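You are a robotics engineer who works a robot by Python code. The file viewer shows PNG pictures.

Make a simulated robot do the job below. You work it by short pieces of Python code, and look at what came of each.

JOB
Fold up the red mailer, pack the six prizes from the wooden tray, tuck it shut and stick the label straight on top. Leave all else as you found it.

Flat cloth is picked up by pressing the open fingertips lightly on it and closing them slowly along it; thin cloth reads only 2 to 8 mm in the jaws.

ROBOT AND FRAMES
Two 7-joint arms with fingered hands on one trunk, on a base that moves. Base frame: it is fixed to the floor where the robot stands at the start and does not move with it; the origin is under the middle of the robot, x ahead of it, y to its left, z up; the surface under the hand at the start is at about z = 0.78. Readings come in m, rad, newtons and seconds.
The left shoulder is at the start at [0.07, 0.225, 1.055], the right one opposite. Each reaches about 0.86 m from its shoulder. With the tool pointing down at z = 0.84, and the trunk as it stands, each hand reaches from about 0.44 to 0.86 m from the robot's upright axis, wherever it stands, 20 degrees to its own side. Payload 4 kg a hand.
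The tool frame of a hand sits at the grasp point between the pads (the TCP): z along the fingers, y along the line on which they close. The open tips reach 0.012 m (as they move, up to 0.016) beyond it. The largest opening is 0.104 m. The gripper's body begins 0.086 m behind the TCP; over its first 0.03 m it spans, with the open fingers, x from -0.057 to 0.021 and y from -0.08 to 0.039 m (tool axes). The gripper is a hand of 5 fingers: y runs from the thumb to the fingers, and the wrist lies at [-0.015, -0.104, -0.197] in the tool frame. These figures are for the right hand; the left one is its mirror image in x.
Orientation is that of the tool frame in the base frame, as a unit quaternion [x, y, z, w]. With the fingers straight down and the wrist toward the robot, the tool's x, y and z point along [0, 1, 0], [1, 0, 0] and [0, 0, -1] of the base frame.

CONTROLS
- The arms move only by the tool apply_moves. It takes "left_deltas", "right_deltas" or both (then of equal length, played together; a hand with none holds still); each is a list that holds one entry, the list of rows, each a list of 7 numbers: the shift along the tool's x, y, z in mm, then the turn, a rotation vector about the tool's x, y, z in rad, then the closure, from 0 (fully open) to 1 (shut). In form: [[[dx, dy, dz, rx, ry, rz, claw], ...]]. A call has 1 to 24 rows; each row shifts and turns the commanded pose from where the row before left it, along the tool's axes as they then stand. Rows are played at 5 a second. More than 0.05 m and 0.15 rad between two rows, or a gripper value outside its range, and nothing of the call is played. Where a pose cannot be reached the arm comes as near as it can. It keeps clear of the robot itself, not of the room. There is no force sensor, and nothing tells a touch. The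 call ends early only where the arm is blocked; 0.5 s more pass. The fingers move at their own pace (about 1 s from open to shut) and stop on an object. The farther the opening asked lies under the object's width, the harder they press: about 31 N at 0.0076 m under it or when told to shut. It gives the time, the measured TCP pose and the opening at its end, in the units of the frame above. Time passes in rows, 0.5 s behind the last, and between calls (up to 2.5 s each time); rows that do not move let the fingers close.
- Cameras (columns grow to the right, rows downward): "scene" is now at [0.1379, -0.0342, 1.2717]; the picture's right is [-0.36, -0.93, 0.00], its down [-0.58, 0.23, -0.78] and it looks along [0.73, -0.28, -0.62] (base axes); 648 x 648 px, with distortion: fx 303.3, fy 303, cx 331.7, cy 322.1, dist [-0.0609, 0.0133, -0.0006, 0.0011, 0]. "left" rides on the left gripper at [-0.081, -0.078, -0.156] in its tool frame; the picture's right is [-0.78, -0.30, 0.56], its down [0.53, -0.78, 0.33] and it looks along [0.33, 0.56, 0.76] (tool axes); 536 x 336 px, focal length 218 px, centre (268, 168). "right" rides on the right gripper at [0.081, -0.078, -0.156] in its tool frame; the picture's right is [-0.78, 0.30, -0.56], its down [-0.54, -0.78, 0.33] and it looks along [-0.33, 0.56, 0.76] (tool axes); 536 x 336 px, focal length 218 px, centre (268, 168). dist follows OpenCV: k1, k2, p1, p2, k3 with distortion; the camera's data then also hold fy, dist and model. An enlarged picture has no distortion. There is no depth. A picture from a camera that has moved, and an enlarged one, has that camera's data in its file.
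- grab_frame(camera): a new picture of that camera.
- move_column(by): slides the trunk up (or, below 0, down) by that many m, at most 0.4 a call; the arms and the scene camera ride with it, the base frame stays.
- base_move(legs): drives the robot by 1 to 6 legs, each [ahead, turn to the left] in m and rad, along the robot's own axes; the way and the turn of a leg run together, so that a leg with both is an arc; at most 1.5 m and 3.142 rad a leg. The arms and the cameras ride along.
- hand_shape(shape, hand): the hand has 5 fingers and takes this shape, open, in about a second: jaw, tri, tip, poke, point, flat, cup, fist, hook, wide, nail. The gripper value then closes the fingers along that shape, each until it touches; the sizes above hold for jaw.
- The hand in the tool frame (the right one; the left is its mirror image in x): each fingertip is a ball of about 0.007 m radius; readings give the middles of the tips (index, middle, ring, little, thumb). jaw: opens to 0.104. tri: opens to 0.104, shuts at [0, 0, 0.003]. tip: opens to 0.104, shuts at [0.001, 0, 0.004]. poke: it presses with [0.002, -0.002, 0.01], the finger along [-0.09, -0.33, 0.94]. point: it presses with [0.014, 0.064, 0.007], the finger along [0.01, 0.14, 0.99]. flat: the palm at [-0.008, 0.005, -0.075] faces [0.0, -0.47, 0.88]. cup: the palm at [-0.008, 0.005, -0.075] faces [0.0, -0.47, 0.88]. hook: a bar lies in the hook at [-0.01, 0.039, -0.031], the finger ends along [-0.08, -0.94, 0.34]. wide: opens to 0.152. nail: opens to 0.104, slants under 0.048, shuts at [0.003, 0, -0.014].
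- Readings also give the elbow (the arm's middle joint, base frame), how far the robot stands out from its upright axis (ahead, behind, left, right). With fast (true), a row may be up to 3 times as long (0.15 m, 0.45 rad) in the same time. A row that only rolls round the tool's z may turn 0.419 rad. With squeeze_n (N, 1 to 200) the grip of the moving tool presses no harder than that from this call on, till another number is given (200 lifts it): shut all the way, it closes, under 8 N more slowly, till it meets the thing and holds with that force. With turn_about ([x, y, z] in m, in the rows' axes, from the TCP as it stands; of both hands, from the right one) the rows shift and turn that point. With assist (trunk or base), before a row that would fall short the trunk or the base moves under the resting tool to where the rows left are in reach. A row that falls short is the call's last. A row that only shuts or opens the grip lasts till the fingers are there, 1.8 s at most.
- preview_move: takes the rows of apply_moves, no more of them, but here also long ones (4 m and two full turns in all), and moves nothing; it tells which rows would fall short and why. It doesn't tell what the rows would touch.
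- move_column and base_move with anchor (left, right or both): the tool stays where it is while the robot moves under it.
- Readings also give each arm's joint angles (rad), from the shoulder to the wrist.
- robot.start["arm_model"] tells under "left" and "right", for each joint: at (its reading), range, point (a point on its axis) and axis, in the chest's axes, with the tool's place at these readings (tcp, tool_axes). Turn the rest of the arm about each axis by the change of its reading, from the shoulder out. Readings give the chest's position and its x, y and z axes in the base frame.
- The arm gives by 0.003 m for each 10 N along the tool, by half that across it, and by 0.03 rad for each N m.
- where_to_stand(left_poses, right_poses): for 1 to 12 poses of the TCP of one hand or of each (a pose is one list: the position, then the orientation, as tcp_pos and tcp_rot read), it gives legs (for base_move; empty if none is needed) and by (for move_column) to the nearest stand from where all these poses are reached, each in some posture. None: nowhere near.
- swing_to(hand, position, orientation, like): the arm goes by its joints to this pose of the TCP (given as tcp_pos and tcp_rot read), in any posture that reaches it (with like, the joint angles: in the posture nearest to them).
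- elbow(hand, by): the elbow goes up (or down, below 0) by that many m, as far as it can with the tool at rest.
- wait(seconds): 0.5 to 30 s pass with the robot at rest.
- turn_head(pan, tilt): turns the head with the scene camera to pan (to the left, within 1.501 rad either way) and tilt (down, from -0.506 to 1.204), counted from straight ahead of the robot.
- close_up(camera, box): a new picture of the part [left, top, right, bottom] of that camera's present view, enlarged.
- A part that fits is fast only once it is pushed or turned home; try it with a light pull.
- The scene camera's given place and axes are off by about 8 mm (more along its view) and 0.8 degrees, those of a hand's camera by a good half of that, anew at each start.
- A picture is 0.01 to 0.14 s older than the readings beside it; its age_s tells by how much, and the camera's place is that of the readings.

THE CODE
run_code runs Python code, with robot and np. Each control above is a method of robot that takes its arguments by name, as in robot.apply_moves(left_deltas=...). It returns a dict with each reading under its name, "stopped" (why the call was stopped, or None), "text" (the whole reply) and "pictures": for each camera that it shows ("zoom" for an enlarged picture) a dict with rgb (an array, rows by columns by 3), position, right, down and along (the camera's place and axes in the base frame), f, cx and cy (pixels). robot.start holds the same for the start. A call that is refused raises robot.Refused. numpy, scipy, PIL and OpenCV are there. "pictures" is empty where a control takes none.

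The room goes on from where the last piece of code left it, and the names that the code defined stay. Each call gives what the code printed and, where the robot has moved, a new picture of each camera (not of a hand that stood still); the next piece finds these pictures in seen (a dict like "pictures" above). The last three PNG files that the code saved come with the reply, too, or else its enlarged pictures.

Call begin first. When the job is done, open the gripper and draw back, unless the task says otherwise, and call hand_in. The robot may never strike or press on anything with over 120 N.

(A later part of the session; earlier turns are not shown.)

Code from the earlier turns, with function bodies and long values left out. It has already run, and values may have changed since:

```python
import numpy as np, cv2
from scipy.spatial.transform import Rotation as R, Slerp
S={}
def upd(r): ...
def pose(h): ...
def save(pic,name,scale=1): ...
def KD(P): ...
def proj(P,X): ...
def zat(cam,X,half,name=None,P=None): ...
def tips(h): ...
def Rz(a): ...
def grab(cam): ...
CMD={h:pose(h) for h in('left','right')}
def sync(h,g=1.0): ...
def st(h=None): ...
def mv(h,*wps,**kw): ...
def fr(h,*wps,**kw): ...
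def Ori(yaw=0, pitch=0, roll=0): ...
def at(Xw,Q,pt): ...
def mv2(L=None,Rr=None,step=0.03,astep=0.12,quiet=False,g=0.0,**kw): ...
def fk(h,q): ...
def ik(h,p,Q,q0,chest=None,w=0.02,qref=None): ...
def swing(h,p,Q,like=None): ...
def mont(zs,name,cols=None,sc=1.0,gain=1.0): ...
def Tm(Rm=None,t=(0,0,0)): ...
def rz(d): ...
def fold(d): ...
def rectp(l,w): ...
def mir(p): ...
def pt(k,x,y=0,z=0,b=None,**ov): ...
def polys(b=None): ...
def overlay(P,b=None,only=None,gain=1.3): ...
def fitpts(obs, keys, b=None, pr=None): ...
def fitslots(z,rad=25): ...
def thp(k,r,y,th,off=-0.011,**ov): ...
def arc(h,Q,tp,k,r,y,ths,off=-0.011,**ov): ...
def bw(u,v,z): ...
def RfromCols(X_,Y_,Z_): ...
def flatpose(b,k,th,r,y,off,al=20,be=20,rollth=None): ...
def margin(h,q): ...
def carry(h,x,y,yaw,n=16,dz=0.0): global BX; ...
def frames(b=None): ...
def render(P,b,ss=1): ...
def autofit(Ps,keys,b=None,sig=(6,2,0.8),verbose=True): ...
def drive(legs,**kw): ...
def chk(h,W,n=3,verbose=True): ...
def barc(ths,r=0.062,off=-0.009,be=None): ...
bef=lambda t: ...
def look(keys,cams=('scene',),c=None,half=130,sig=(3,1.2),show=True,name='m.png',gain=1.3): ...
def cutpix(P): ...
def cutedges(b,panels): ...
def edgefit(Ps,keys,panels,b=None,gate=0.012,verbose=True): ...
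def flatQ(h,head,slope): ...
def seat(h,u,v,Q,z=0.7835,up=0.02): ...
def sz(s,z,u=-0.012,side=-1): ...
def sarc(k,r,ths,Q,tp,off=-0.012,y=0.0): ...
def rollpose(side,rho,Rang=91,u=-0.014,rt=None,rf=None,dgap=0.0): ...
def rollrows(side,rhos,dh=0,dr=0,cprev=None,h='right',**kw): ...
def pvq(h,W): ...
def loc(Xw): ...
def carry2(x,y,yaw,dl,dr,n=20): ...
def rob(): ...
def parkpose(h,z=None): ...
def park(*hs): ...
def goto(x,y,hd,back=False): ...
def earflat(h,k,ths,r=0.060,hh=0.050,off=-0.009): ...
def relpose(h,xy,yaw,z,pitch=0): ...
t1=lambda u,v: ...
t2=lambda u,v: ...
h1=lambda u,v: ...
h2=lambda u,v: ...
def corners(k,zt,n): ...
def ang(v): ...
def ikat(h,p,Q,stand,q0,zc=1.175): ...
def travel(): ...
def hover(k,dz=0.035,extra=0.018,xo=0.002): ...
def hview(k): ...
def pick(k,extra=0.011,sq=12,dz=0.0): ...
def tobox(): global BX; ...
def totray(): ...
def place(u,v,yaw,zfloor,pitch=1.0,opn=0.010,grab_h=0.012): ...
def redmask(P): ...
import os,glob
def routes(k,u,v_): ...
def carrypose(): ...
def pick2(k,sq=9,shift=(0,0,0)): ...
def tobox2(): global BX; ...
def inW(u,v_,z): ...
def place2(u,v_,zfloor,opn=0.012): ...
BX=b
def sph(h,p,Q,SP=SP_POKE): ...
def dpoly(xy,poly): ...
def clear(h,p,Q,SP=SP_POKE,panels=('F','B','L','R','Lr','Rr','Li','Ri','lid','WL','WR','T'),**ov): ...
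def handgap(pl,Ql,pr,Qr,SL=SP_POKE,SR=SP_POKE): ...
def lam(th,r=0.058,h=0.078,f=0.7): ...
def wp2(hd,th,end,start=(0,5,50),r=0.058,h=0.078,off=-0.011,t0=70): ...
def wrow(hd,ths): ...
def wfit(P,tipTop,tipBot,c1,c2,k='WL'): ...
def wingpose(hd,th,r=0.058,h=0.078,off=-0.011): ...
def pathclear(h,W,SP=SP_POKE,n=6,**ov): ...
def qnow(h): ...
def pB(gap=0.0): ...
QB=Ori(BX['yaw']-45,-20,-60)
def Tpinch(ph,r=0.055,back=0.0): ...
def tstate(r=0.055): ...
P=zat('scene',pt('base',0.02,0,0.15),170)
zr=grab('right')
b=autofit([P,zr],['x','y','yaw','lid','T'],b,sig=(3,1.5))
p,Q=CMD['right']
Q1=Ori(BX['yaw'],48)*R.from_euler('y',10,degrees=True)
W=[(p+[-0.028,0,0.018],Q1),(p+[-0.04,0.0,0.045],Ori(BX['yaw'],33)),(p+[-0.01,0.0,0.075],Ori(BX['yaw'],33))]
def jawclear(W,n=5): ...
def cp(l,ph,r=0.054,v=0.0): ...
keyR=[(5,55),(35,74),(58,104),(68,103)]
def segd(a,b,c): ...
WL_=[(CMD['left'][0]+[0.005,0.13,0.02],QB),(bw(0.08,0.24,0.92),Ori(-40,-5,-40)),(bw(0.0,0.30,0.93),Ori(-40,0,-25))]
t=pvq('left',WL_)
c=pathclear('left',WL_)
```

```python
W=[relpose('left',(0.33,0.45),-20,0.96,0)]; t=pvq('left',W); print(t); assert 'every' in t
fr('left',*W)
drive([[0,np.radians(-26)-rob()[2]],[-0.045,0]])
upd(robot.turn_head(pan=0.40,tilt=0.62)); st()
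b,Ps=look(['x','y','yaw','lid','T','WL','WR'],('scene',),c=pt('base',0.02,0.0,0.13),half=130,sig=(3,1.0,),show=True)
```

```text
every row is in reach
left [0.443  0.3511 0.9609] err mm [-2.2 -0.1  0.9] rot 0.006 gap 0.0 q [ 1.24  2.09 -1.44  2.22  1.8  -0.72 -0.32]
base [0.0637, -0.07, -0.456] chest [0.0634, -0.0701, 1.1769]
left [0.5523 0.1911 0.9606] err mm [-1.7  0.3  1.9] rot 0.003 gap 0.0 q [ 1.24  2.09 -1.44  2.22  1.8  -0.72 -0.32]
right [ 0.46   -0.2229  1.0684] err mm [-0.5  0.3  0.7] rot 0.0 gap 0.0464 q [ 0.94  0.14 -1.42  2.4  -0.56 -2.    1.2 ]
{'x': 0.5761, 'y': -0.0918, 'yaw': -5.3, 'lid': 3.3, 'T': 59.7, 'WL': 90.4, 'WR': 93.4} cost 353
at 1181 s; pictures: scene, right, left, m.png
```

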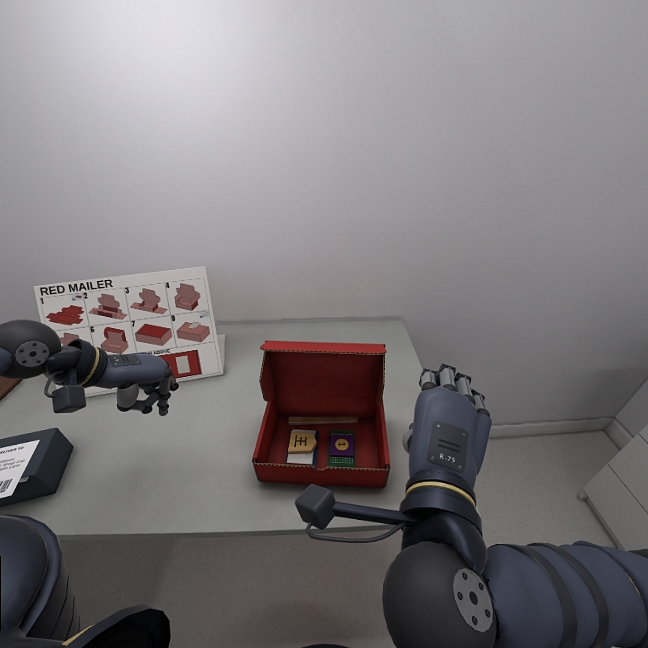

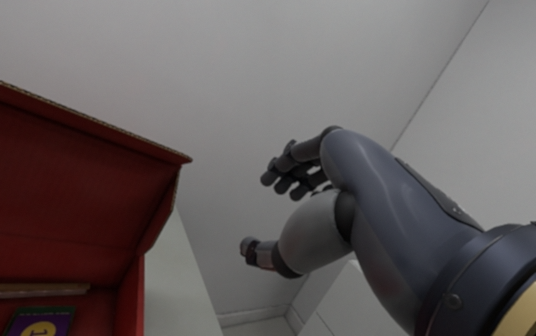

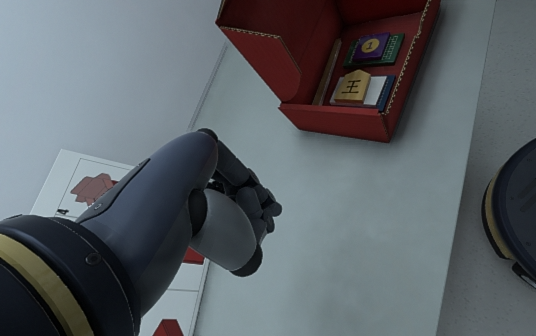

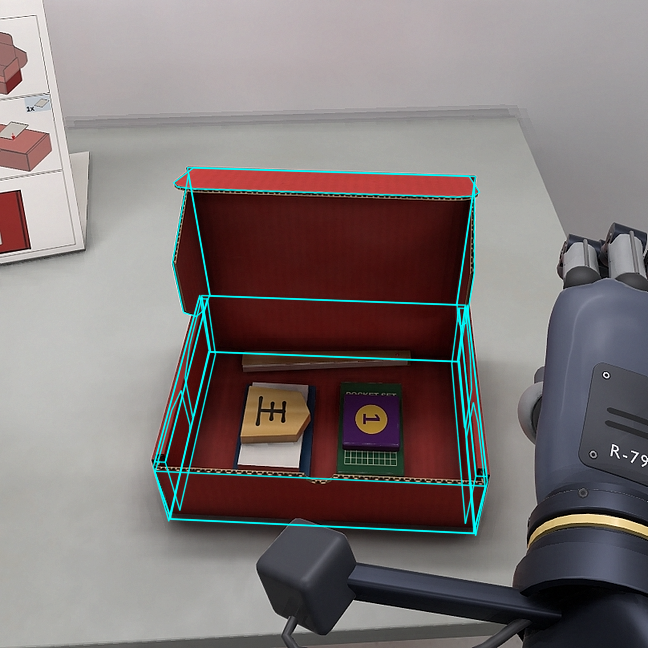

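```python
BX.update({k:b[k] for k in('x','y','yaw','lid','T','WL','WR')})
b=autofit([Ps[0],grab('left'),grab('right')],['x','y','yaw','lid','T','F','B'],BX,sig=(2,1))
BX.update({k:b[k] for k in('x','y','yaw','lid','T')})
QB=Ori(BX['yaw']-45,-20,-60); vb=0.0
preB=[(bw(0.06,0.25,0.92),Ori(-45,-5,-35)),(pB(0.025)+[0.01,0.14,0.02],QB),(pB(0.015)+[0,0.02,0],QB),(pB(0.008),QB)]
t=pvq('left',preB); c=pathclear('left',preB); print(t,c)
CJ=0.42; TJ=np.array([0.0,-0.038,0.003]); FJ=np.array([-0.002,0.037,0.004])
def fingergap(l,ph,pit,r=0.054):
    Q=Ori(BX['yaw'],pit); X=at(cp(l,ph,r),Q,TJ)+Q.apply(FJ); bb=dict(BX); bb['lid']=l
    y=np.linalg.inv(frames(bb)['lid'])@np.r_[X,1]; return round(y[0],4),round(-y[2]-0.0105,4)
for l,ph in ((5,58),(15,62),(25,67),(35,74),(45,80),(52,86),(55,95),(58,104),(63,104),(68,103)):
    print(l,ph,[fingergap(l,ph,pit) for pit in (30,35,40)],'tip',loc(pt('T',0.0755,0,-0.003,lid=l,T=ph))[0][[0,2]].round(4))
print('wall top',loc(pt('F',0.0812,0,0)))
```

```text
{'x': 0.5774, 'y': -0.0917, 'yaw': -5.2, 'lid': 3.7, 'T': 59.9, 'F': 86.9, 'B': 88.6} cost 377
every row is in reach (np.float64(0.0193), 'lid', 8)
5 58 [(np.float64(0.229), np.float64(0.0169)), (np.float64(0.2348), np.float64(0.0138)), (np.float64(0.2403), np.float64(0.0102))] tip [0.0087 0.2785]
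15 62 [(np.float64(0.2139), np.float64(0.019)), (np.float64(0.2201), np.float64(0.0169)), (np.float64(0.2261), np.float64(0.0144))] tip [-0.0261  0.2575]
25 67 [(np.float64(0.1972), np.float64(0.0185)), (np.float64(0.2037), np.float64(0.0176)), (np.float64(0.21), np.float64(0.0161))] tip [-0.0556  0.2292]
35 74 [(np.float64(0.1783), np.float64(0.0153)), (np.float64(0.1849), np.float64(0.0155)), (np.float64(0.1914), np.float64(0.0151))] tip [-0.0773  0.1937]
45 80 [(np.float64(0.1602), np.float64(0.0108)), (np.float64(0.1666), np.float64(0.0122)), (np.float64(0.1731), np.float64(0.0129))] tip [-0.0906  0.1571]
52 86 [(np.float64(0.146), np.float64(0.0062)), (np.float64(0.1522), np.float64(0.0083)), (np.float64(0.1585), np.float64(0.0099))] tip [-0.0934  0.1294]
55 95 [(np.float64(0.1339), np.float64(0.0031)), (np.float64(0.1399), np.float64(0.0056)), (np.float64(0.1462), np.float64(0.0075))] tip [-0.0863  0.1128]
58 104 [(np.float64(0.1217), np.float64(0.0012)), (np.float64(0.1276), np.float64(0.0039)), (np.float64(0.1338), np.float64(0.0062))] tip [-0.0771  0.0986]
63 104 [(np.float64(0.116), np.float64(-0.0021)), (np.float64(0.1217), np.float64(0.0012)), (np.float64(0.1276), np.float64(0.0039))] tip [-0.078   0.0845]
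68 103 [(np.float64(0.1116), np.float64(-0.0058)), (np.float64(0.117), np.float64(-0.0021)), (np.float64(0.1227), np.float64(0.0012))] tip [-0.079   0.0707]
wall top [[-0.08574968  0.          0.08108872]]
at 1181 s; pictures: scene
```

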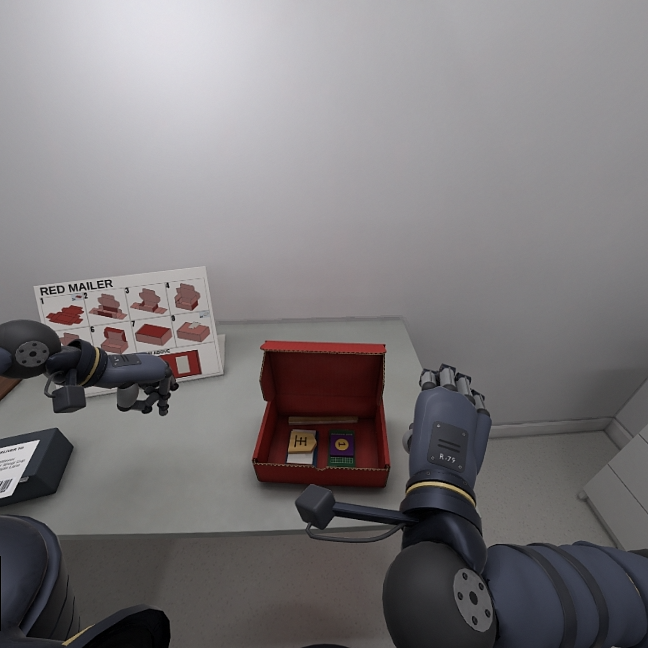

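```python
fr('left',*preB); mv('left',(pB(0.0005),QB),(None,None,None,1),step=0.003)
KEY=np.array([(4,59,25),(15,63,25),(25,67,25),(35,74,25),(45,80,25),(52,87,25),(55,95,26),(58,103,28),(63,103,33),(68,102.5,38)],float)
def closepose(l,r=0.054,off=0.0,dph=0.0,dpit=0.0):
    ph=np.interp(l,KEY[:,0],KEY[:,1])+dph; Q=Ori(BX['yaw'],np.interp(l,KEY[:,0],KEY[:,2])+dpit)
    return at(pt('T',r,0.0,-0.0105-off,lid=l,T=ph),Q,TJ),Q
p0,Q0=closepose(4,off=0.012)
preC=[([0.53,-0.25,1.12],Ori(-10,30),CJ),(p0+[0,-0.02,0.035],Q0),(p0,Q0)]
t=pvq('right',preC+[closepose(l) for l in (4,15,25,35,45,52,55,58,63,68)]); print(t)
SPT=np.array([list(TJ)+[0.008],[0.006,0.037,0.004,0.008],[-0.011,0.037,0.004,0.008],[-0.028,0.037,0,0.008],[0,-0.045,-0.03,0.011],[0,-0.045,-0.055,0.014],[0,-0.035,-0.085,0.022],[-0.015,-0.104,-0.197,0.045]])
c=pathclear('right',preC,SPT); print(c); assert 'every' in t and c[0]>0.008
fr('right',*preC); print(S['right_fingertips'])
def shot(keys=('lid','T'),b0=None,half=130):
    P=zat('scene',pt('base',0.0,0,0.12),half); zr=grab('right'); b=dict(b0 or BX)
    if keys: b=autofit([P,zr],list(keys),b,sig=(3,1.5))
    mont([overlay(P,b,gain=1.0),overlay(zr,b,gain=1.0)],'m.png',sc=1.8,gain=1.4); return b
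b=shot(('x','y','yaw','lid','T'))
```

```text
left [ 0.6805 -0.0988  0.8477] err mm [-0.7  1.   0.2] rot 0.003 gap 0.0 q [ 1.09  0.8  -1.37  0.92  2.41 -1.19 -0.15]
left [ 0.673  -0.0987  0.8486] err mm [-0.7  0.4  0.9] rot 0.003 gap 0.0 q [ 1.08  0.83 -1.37  0.97  2.41 -1.16 -0.13]
every row is in reach
(np.float64(0.0117), 'T', 0)
right [ 0.6483 -0.0982  1.0881] err mm [-1.6  0.1  0.8] rot 0.003 gap 0.0603 q [ 1.6  -0.16 -1.47  1.52  0.55 -1.4   1.36]
[[0.0058, 0.0364, 0.0034], [-0.0114, 0.0387, 0.004], [-0.0274, 0.0383, 0.0009], [-0.0429, 0.0402, -0.0121], [0.0, -0.0381, 0.0037]]
{'x': 0.5753, 'y': -0.0912, 'yaw': -5.1, 'lid': 3.1, 'T': 61.2} cost 642
at 1189 s; pictures: scene, right, left, m.png
```

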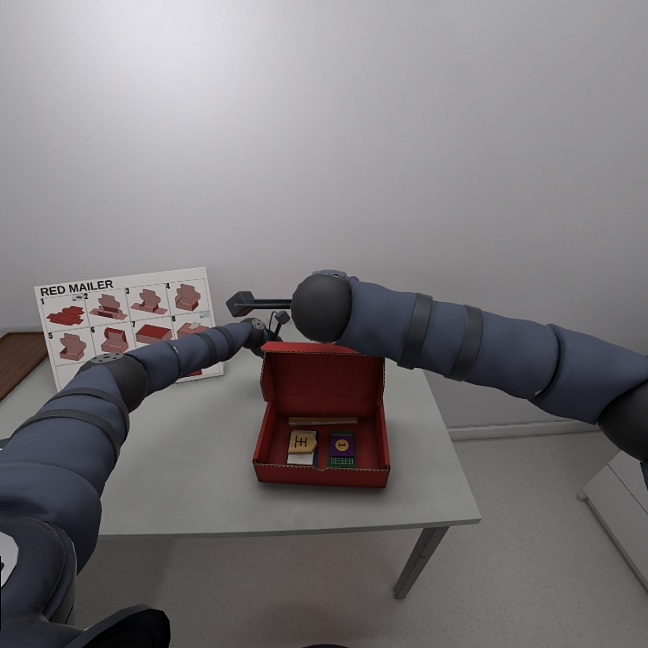

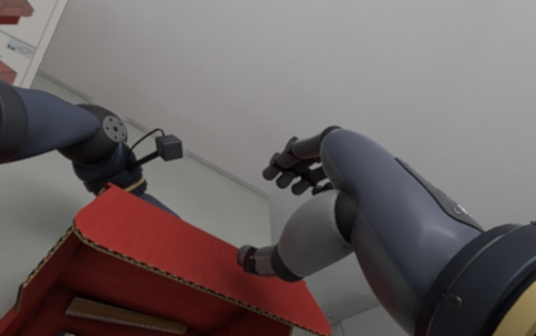

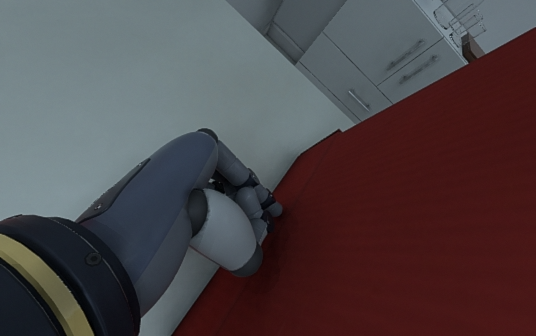

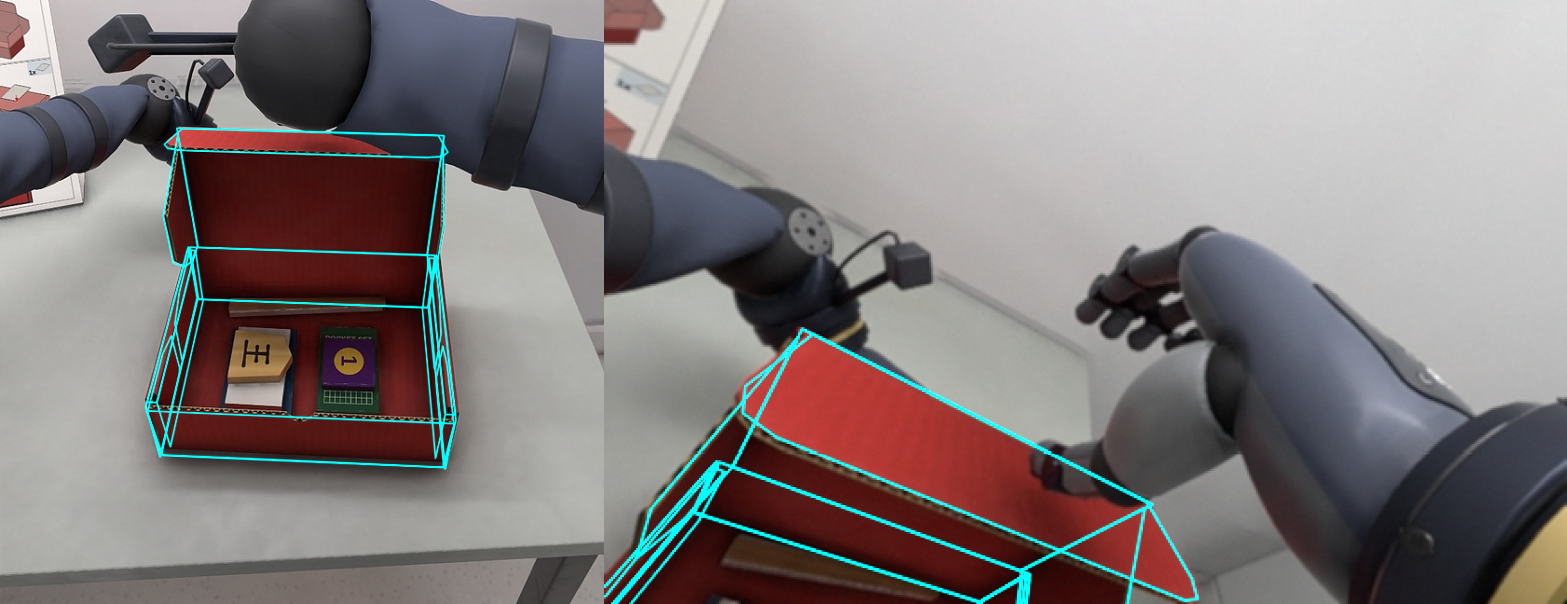

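```python
BX.update({'x':0.5765})
mv('right',closepose(4),step=0.004,quiet=True)
mv('right',*[closepose(l)+(None,1) for l in np.arange(6,36.1,2.5)],(None,None,None,1)); print(S['right_fingertips'][4])
b=shot(('x','y','yaw','lid','T'),dict(BX,lid=35,T=74))
```

```text
right [ 0.5467 -0.0902  1.0084] err mm [-2.  -1.   2.3] rot 0.007 gap 0.0612 q [ 1.5  -0.1  -1.62  1.9   0.4  -1.62  1.62]
[0.0, -0.0381, 0.0037]
{'x': 0.5779, 'y': -0.0895, 'yaw': -5.7, 'lid': 14.5, 'T': 93.1} cost 1582
at 1193 s; pictures: scene, right, m.png
```

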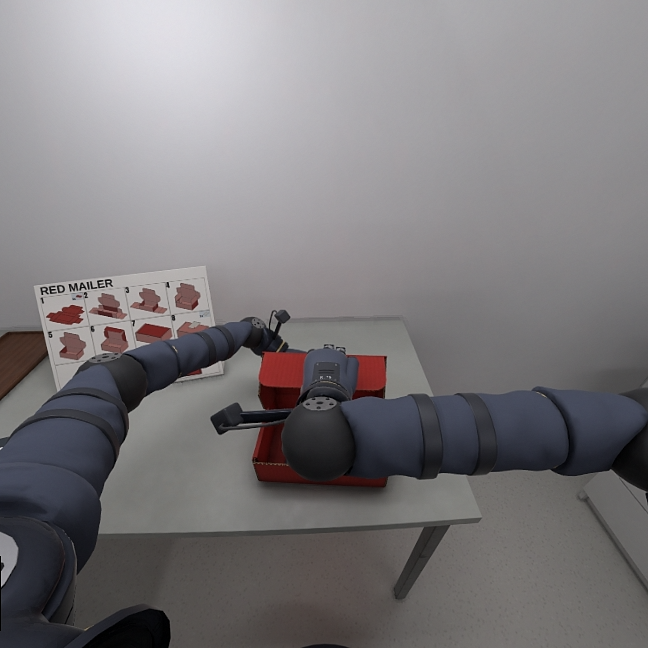

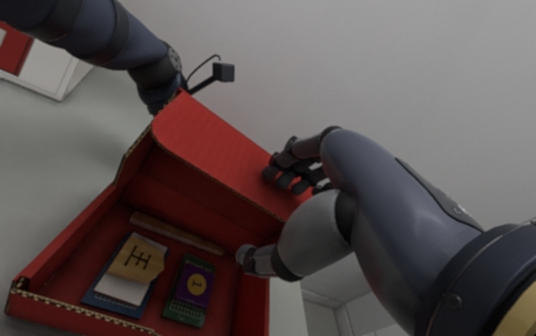

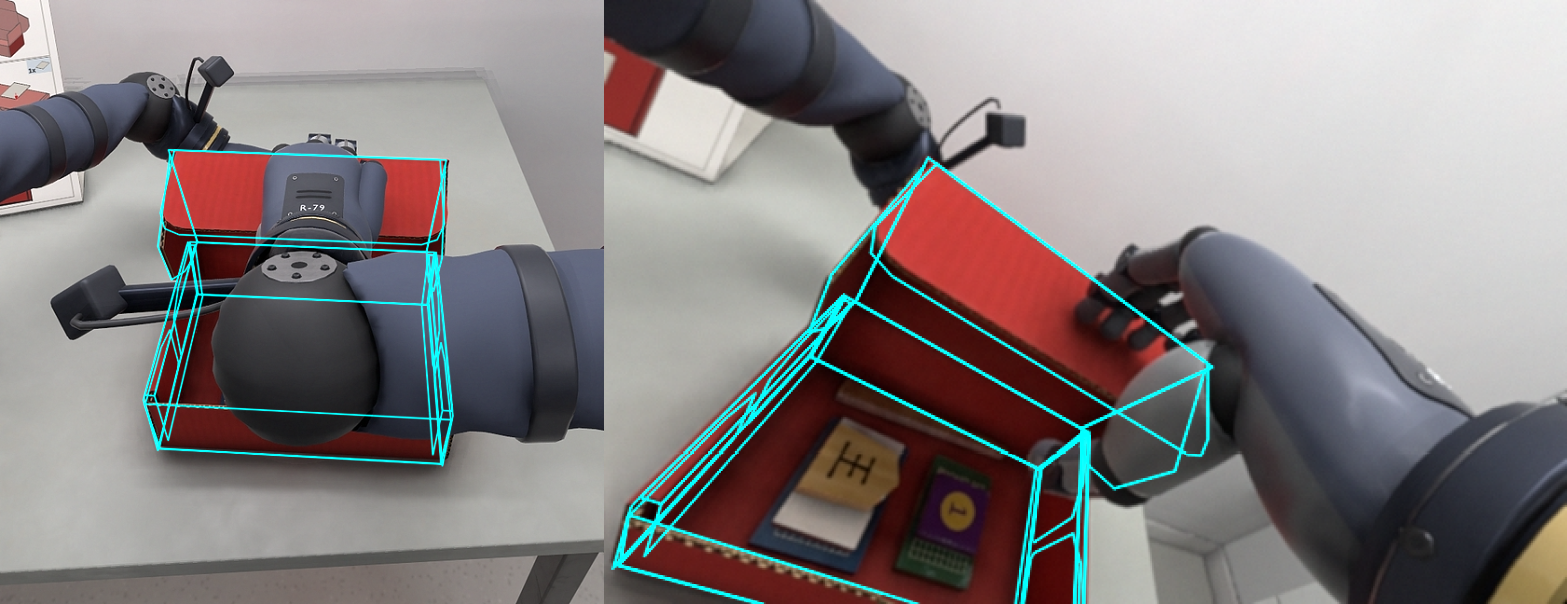

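```python
b1=b
z1=zat('right',pt('lid',0.02,0.115,0.03,lid=15),70); z2=zat('scene',pt('lid',0.03,0.115,0.03,lid=15),28); z3=zat('scene',pt('lid',0.03,-0.115,0.03,lid=15),28); z4=zat('left',pt('lid',0.0,0.11,0.0,lid=15),150)
mont([z1,z2,z3],'m.png',sc=1.5,gain=1.8); print(loc(tips('right')).round(4))
```

```text
[[ 0.0051  0.0056  0.2372]
 [ 0.0049 -0.0118  0.238 ]
 [ 0.0052 -0.0285  0.2411]
 [ 0.0014 -0.044   0.2537]
 [-0.0627 -0.0013  0.2057]]
at 1193 s; pictures: m.png
```

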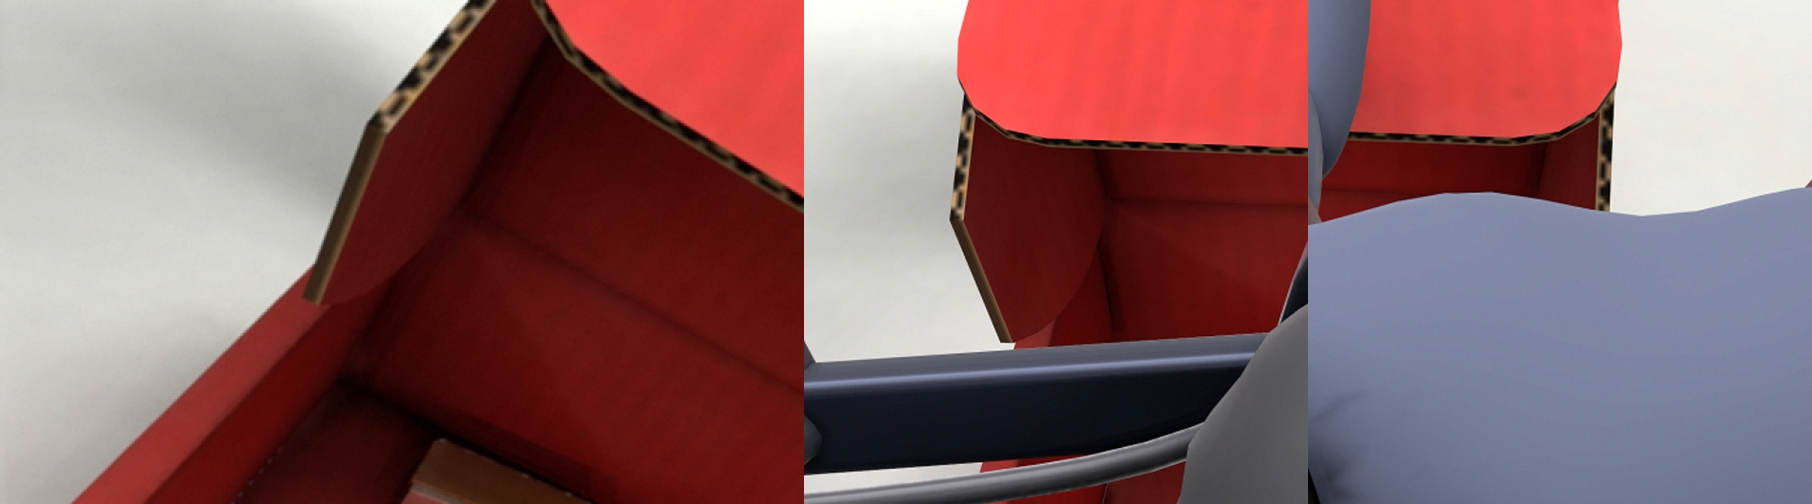

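```python
p,Q=CMD['right']; dv=Rz(np.radians(BX['yaw'])).apply([0,0.036,0])
mv('right',(p+[0.012,0,0.04],Q),step=0.008,quiet=True)
za=None
mv('right',(p+[0.012,0,0.04]+dv,Q),(None,None,None,1),step=0.015,quiet=True)
G=grab('right'); print(loc(G['position']))
za=zat('right',pt('lid',0.008,0.116,0.022,lid=5),45)
mv('right',(p+dv,Q),(None,None,None,2),step=0.006)
zb=zat('right',pt('lid',0.008,0.116,0.022,lid=15),45)
b=shot(('lid','T'),dict(BX,lid=15,T=90))
mont([za,zb],'m.png',sc=2,gain=2.6)
```

```text
[[-0.15262001  0.11991866  0.37563593]]
right [ 0.5501 -0.0522  1.0072] err mm [-1.8  1.1  1.1] rot 0.006 gap 0.0612 q [ 1.51 -0.21 -1.62  1.81  0.42 -1.63  1.64]
{'lid': 9.1, 'T': 95.0} cost 1466
at 1198 s; pictures: scene, right
```

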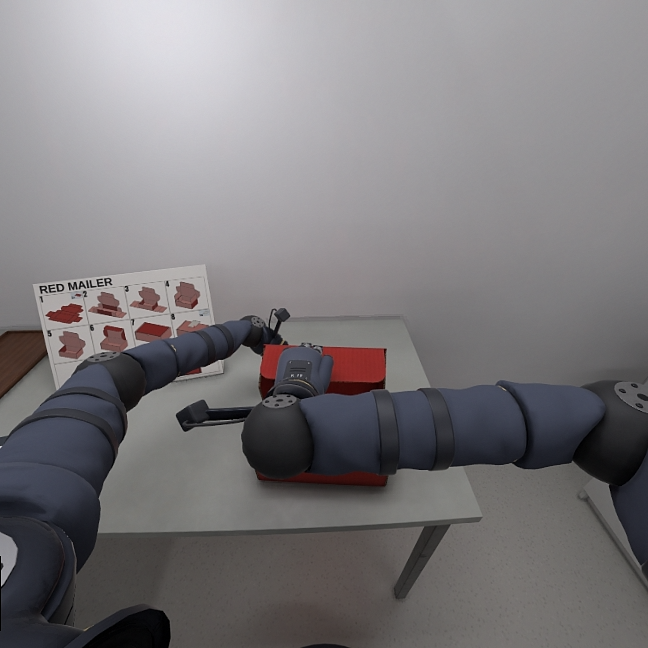

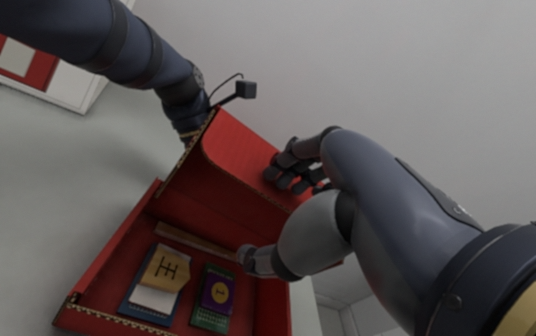

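```python
mont([za,zb],'w.png',sc=2,gain=2.4)
```

```text
at 1198 s; pictures: none, as the robot has not moved
```

View /workdir/runs/start0/w.png

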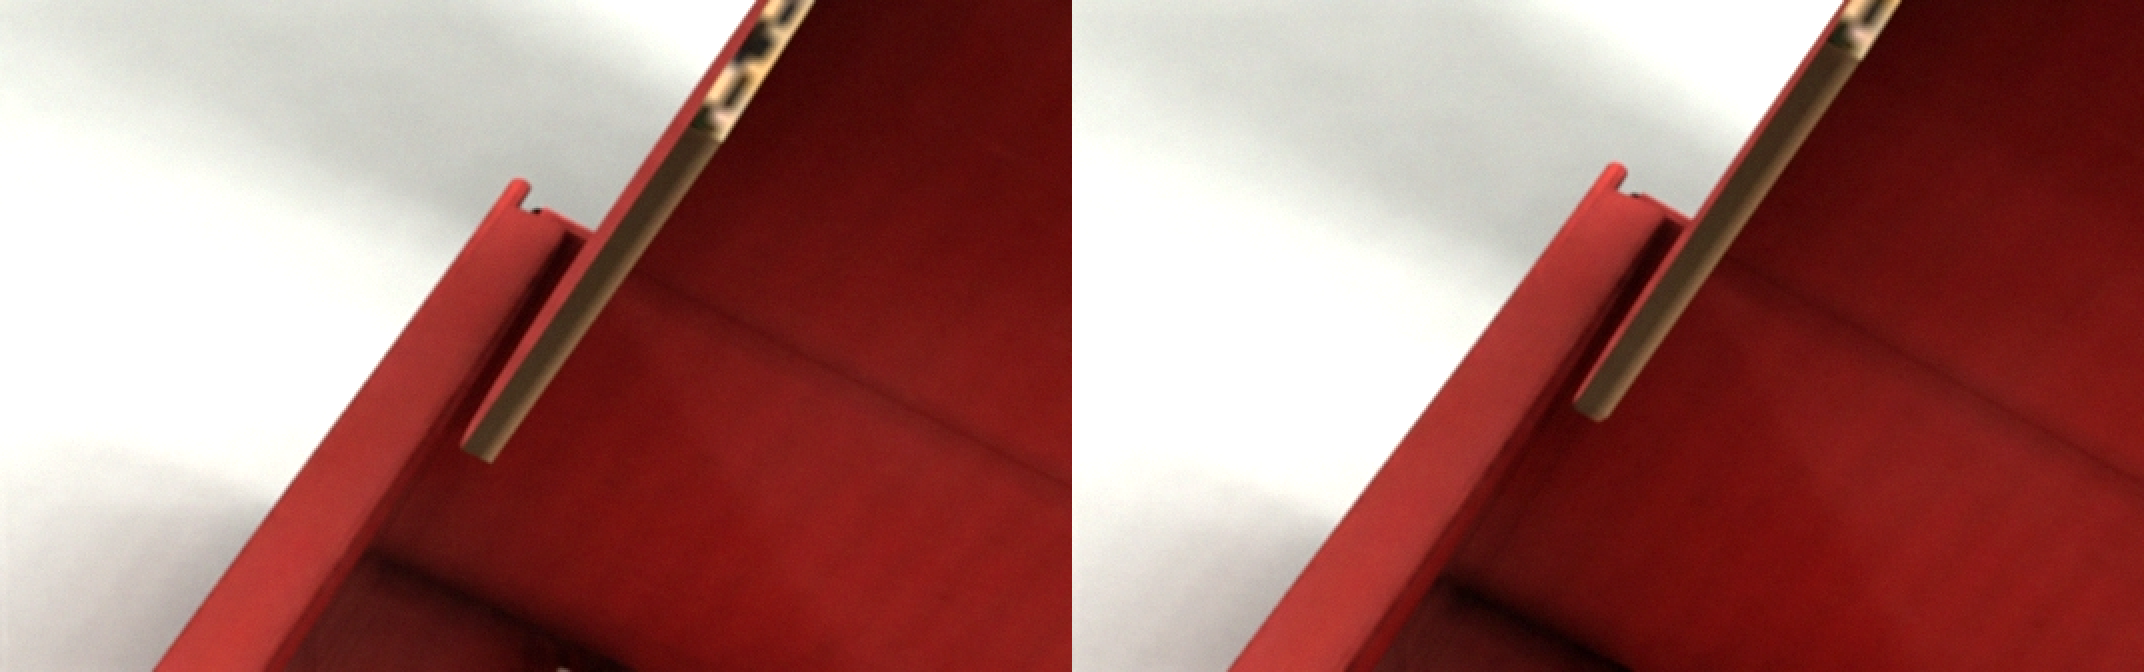

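```python
p,Q=CMD['right']; mv('right',(p+[0.012,0,0.045],Q),step=0.008,quiet=True)
def vpose(l,ph,D,r=0.054,pre=0.001):
    Pt=pt('T',r,0,-0.0105,lid=l,T=ph)
    a=brentq(lambda a:np.linalg.norm(pt('lid',0.159-a,0,-0.0105+pre,lid=l)-Pt)-D,0.0,0.1)
    Pf=pt('lid',0.159-a,0,-0.0105+pre,lid=l); d=Pf-Pt; pit=np.degrees(np.arctan2(d[2],np.hypot(d[0],d[1])))
    Q=Ori(BX['yaw'],pit); return at(Pt,Q,[0,-D/2-0.0005,0.0035]),Q,a,pit
from scipy.optimize import brentq
def phl(l): return np.interp(l,[0,45,56,70],[95,96,103,103])
for D,c in ((0.0755,0.42),(0.070,0.473)):
    p8,Q8,a,pit=vpose(8,95,D); print(D,a,pit,vpose(68,103,D)[2:])
    st_=[(at(pt('T',0.054,0,-0.0105-off,lid=l,T=ph),Q8,[0,-D/2,0.0035]),Q8) for l,ph,off in ((4,62,0.02),(4,62,0),(7,80,0))]
    pre=[(pose('right')[0]+[0.0,0,0.05],Ori(BX['yaw'],15),c),(st_[0][0]+[0,0,0.02],Q8)]
    print(pvq('right',pre+st_+[vpose(l,phl(l),D)[:2] for l in (8,20,32,45,56,62,68)]))
```

```text
0.0755 0.03396249569857362 -25.175006389615145 (0.04119549161209263, np.float64(35.214221992659354))
right hand would fall short: row 2, 3, 4, 5, 6 (row 2: the arm would meet the robot's body; short by 0.031 m and 0.209 rad; another posture 
0.07 0.022123255415461618 -16.904904723745275 (0.029167002263445693, np.float64(43.65284003602912))
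right hand would fall short: row 2, 3, 4 (row 2: the arm would meet the robot's body; short by 0.018 m and 0.105 rad; another posture of the
at 1200 s; pictures: scene, right
```

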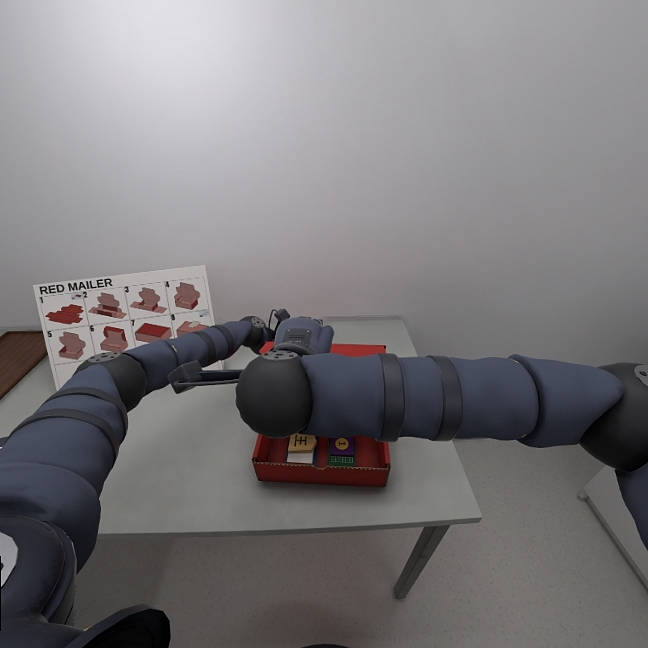

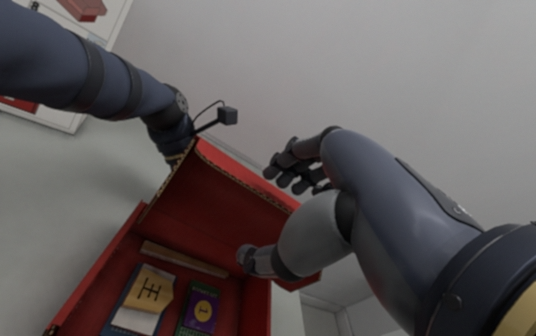

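```python
D,CJ=0.070,0.473; TV=np.array([0,-D/2-0.0005,0.0035])
def slant(Q,be): return Q*R.from_euler('y',be,degrees=True)
def vp(l,ph=None,be=0,r=0.054,pre=0.001):
    ph=phl(l) if ph is None else ph
    p,Q,a,pit=vpose(l,ph,D,r,pre); Qs=slant(Q,be); return at(p+Q.apply(TV),Qs,TV),Qs
for be in (0,15,30):
  for p1 in (5,-8):
    Qa=slant(Ori(BX['yaw'],p1),be); Qb_=slant(Ori(BX['yaw'],(p1-17)/2),be)
    st_=[(at(pt('T',0.054,0,-0.0105-off,lid=l,T=ph),Q_,TV),Q_) for l,ph,off,Q_ in ((4,62,0.015,Qa),(4,62,0,Qa),(7,80,0,Qb_))]
    pre=[(pose('right')[0]+[0.0,-0.01,0.05],slant(Ori(BX['yaw'],20),be/2),CJ)]
    print(be,p1,pvq('right',pre+st_+[vp(l,be=be*(1-l/100))[:2] for l in (8,20,32,45,56,62,68)]))
print(S['right_elbow'],qnow('right'))
```

```text
0 5 every row is in reach
0 -8 every row is in reach
15 5 every row is in reach
15 -8 every row is in reach
30 5 every row is in reach
30 -8 every row is in reach
[0.3485, -0.3639, 1.1726] [ 1.569 -0.211 -1.529  1.772  0.492 -1.634  1.56 ]
at 1200 s; pictures: scene
```

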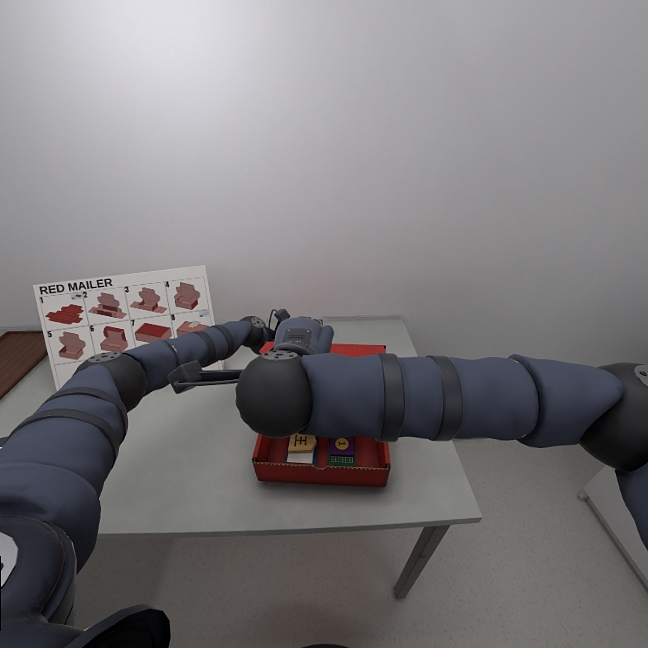

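```python
BE=8
Qa=slant(Ori(BX['yaw'],0),BE); Qb_=slant(Ori(BX['yaw'],-9),BE)
st_=[(at(pt('T',0.052,0,-0.0105-off,lid=l,T=ph),Q_,TV),Q_) for l,ph,off,Q_ in ((4,60,0.015,Qa),(4,63,0,Qa),(6,72,0,Qa),(7,82,0,Qb_))]
pre=[(pose('right')[0]+[0.0,-0.01,0.055],slant(Ori(BX['yaw'],20),4),CJ)]
SPT=np.array([list(TV)+[0.008],[0.006,0.035,0.004,0.008],[-0.011,0.035,0.004,0.008],[-0.028,0.035,0,0.008],[0,-0.043,-0.03,0.011],[0,-0.045,-0.055,0.014],[0,-0.035,-0.085,0.022],[-0.015,-0.104,-0.197,0.045]])
c=pathclear('right',pre+st_[:1],SPT,n=10,lid=4,T=60); t=pvq('right',pre+st_+[vp(l,be=BE) for l in (8,20,32,45,56,62,68)]); print(c,t)
assert c[0]>0.004 and 'every' in t
fr('right',*pre,st_[0])
b=shot(('x','y','yaw','lid','T'),dict(BX,lid=4,T=60)); BX.update({k:b[k] for k in ('y','yaw')})
mv('right',*st_[1:],vp(8,be=BE),step=0.005,astep=0.06)
mv('right',*[vp(l,be=BE)+(None,1) for l in np.arange(10,26.1,2)],(None,None,None,1)); print(S['right_fingertips'])
b=shot(('x','y','yaw','lid','T'),dict(BX,lid=25,T=95)); os.replace('m.png','n1.png')
```

```text
(np.float64(-0.0034), 'T', 1) every row is in reach
Traceback (most recent call last):
  File "code196", line 7, in <module>
    assert c[0]>0.004 and 'every' in t
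           ^^^^^^^^^^^^^^^^^^^^^^^^^^^
AssertionError
at 1200 s; pictures: scene
```

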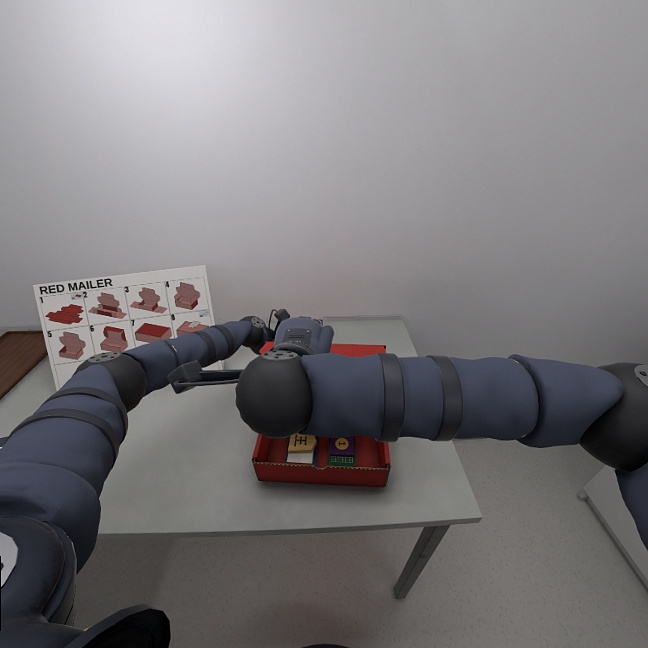

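```python
fr('right',*pre)
c=pathclear('right',st_[:1],SPT,n=10,lid=4,T=60); print(c); assert c[0]>0.003
fr('right',st_[0])
b=shot(('x','y','yaw','lid','T'),dict(BX,lid=4,T=60)); BX.update({k:b[k] for k in ('y','yaw')})
mv('right',*st_[1:],vp(8,be=BE),step=0.005,astep=0.06)
mv('right',*[vp(l,be=BE)+(None,1) for l in np.arange(10,26.1,2)],(None,None,None,1)); print(S['right_fingertips'])
b=shot(('x','y','yaw','lid','T'),dict(BX,lid=25,T=95))
```

```text
right [ 0.5611 -0.0656  1.1089] err mm [-0.9 -1.6  1.6] rot 0.006 gap 0.0541 q [ 1.78 -0.13 -1.47  1.77  0.79 -1.51  1.57]
(np.float64(0.0085), 'T', 0)
right [ 0.654  -0.1007  1.0722] err mm [ 0.3 -1.4 -0.9] rot 0.004 gap 0.0541 q [ 1.76 -0.19 -1.5   1.18  1.23 -1.23  1.13]
{'x': 0.5751, 'y': -0.091, 'yaw': -5.6, 'lid': 5.2, 'T': 62.9} cost 560
right [ 0.6184 -0.0951  1.0143] err mm [-3.2  0.8 -0.1] rot 0.004 gap 0.0556 q [ 1.66 -0.25 -1.5   1.04  1.4  -1.36  1.01]
right [ 0.5755 -0.0903  0.9946] err mm [-1.8  1.3 -0.4] rot 0.003 gap 0.0558 q [ 1.65 -0.07 -1.62  1.6   1.   -1.26  1.48]
[[0.0063, 0.0354, 0.0037], [-0.0113, 0.0337, 0.0038], [-0.027, 0.0356, -0.0002], [-0.0429, 0.0371, -0.0121], [0.0005, -0.0365, 0.0032]]
{'x': 0.5755, 'y': -0.0913, 'yaw': -5.5, 'lid': 28.5, 'T': 85.3} cost 1038
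at 1209 s; pictures: scene, right, m.png
```

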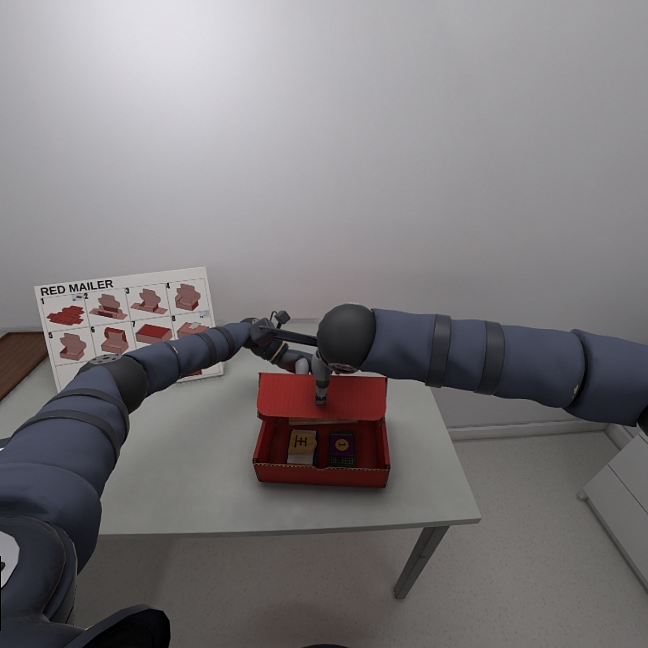

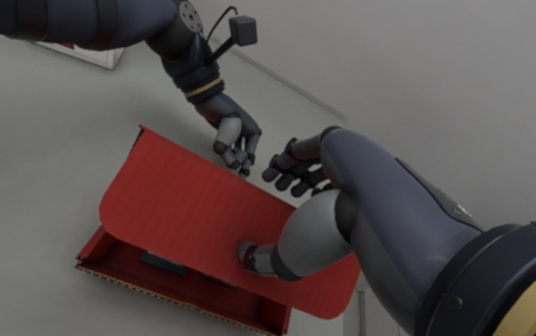

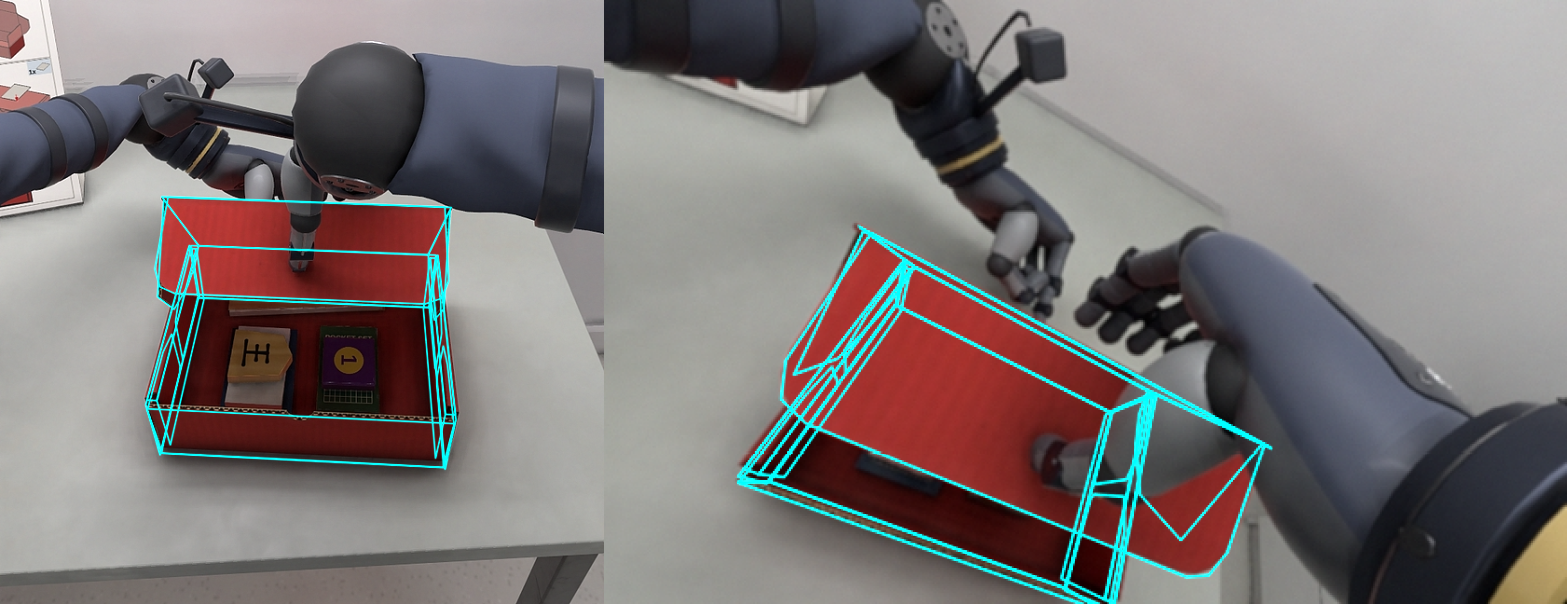

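```python
mv('right',*[vp(l,be=BE)+(None,1) for l in np.arange(28,52.1,2)],(None,None,None,2)); print(S['right_fingertips'])
b=shot(('x','y','yaw','lid','T'),dict(BX,lid=53,T=95))
def tipgap(b): 
    Fb=np.linalg.inv(frames(b)['base']); t=(Fb@np.r_[pt('T',0.0755,0,-0.003,b=b),1])[:3]; w=(Fb@np.r_[pt('F',0.0812,0,0,b=b),1])[:3]; print('tip-wall du %.4f dz %.4f'%(t[0]-w[0],t[2]-w[2]))
tipgap(b); print(loc(tips('left'))[0],S['left_fingertips'][0])
```

```text
right [ 0.5277 -0.0867  0.9421] err mm [-4.2  0.4 -0.5] rot 0.002 gap 0.0553 q [ 1.39 -0.03 -1.8   1.97  0.17 -1.51  1.82]
[[0.0063, 0.0354, 0.0037], [-0.0113, 0.0337, 0.0038], [-0.027, 0.0356, -0.0002], [-0.0429, 0.0371, -0.0121], [0.0003, -0.0361, 0.0015]]
{'x': 0.577, 'y': -0.091, 'yaw': -5.7, 'lid': 53.3, 'T': 91.1} cost 756
tip-wall du -0.0037 dz 0.0398
[0.0946455  0.00054787 0.06785437] [-0.0024, -0.0013, 0.0022]
at 1212 s; pictures: scene, right, m.png
```

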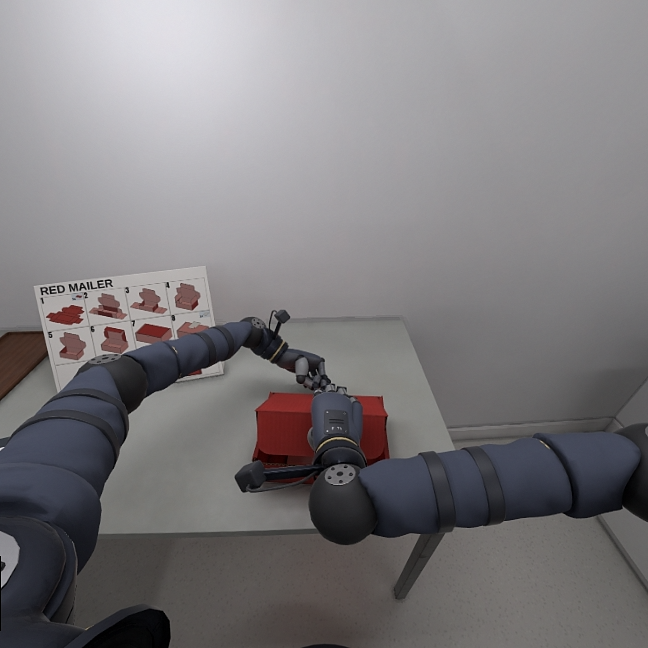

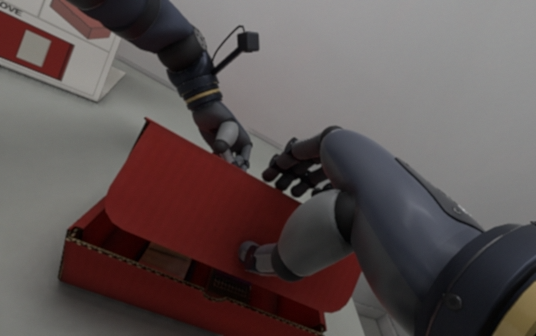

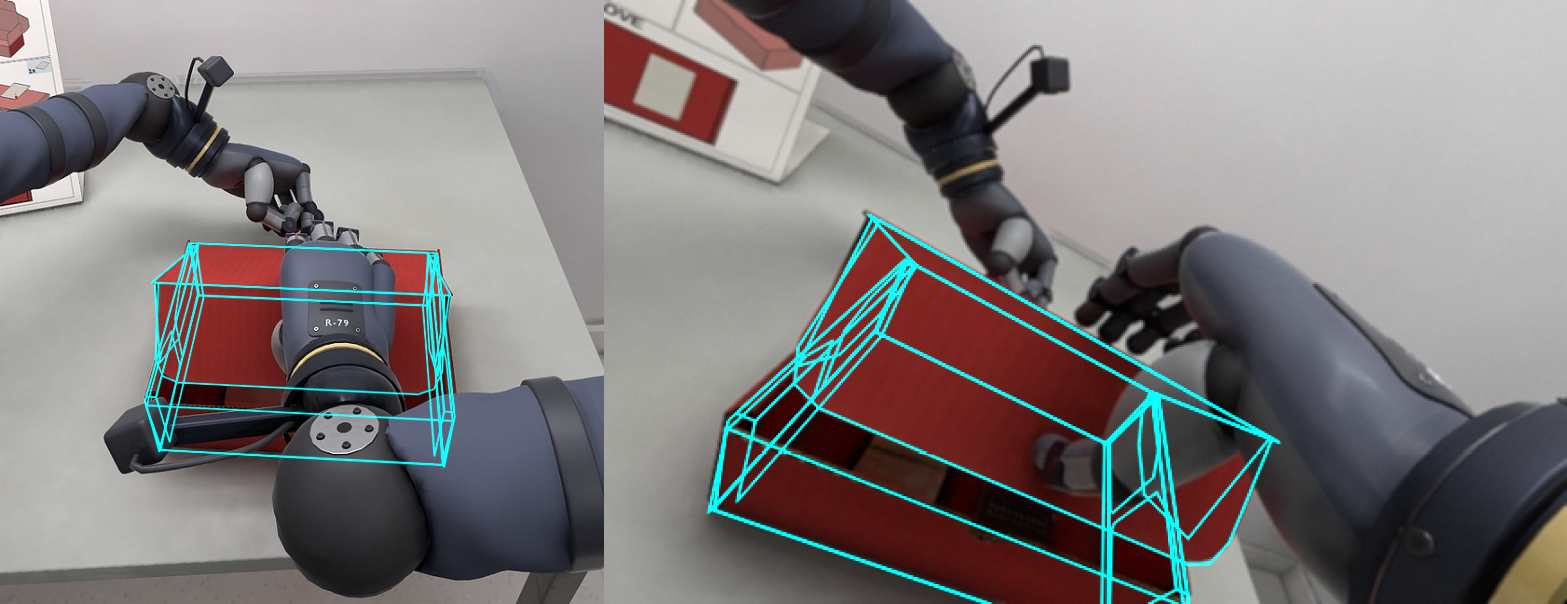

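```python
def phi_thumb(b):
    th=tips('right')[4]
    def f(ph): return (np.linalg.inv(frames(dict(b,T=ph))['T'])@np.r_[th,1])[2]+0.0105
    ph=brentq(f,60,130); y=np.linalg.inv(frames(dict(b,T=ph))['T'])@np.r_[th,1]
    fg=[(np.linalg.inv(frames(b)['lid'])@np.r_[t,1])[[0,2]].round(4) for t in tips('right')[:3]]
    print('phi from thumb %.1f r %.4f v %.4f'%(ph,y[0],y[1]),'fingers on lid',fg); return ph
ph=phi_thumb(b); tipgap(dict(b,T=ph))
G=zat('right',pt('T',0.07,0.04,0,b=b),150); im=np.clip(np.array(G['rgb'])*2.0,0,255).astype(np.uint8).copy()
for ph_,col in ((85,(255,255,0)),(92,(0,255,255)),(100,(0,255,0))):
    X=np.array([pt('T',0.0755,y,-0.003,b=dict(b,T=ph_)) for y in (-0.03,0.0,0.03,0.06,0.09)])
    for u in proj(G,X): cv2.circle(im,(int(u[0]),int(u[1])),2,col,-1)
for u in proj(G,np.array([pt('F',0.0812,y,0,b=b) for y in (-0.09,-0.06,-0.03,0.0,0.03,0.06,0.09)])): cv2.circle(im,(int(u[0]),int(u[1])),2,(255,0,255),-1)
save(im,'m.png',scale=2.2)
```

```text
phi from thumb 93.4 r 0.0538 v -0.0002 fingers on lid [array([ 0.1357, -0.0103]), array([ 0.134 , -0.0077]), array([ 0.1349, -0.0102])]
tip-wall du -0.0012 dz 0.0379
at 1212 s; pictures: m.png
```

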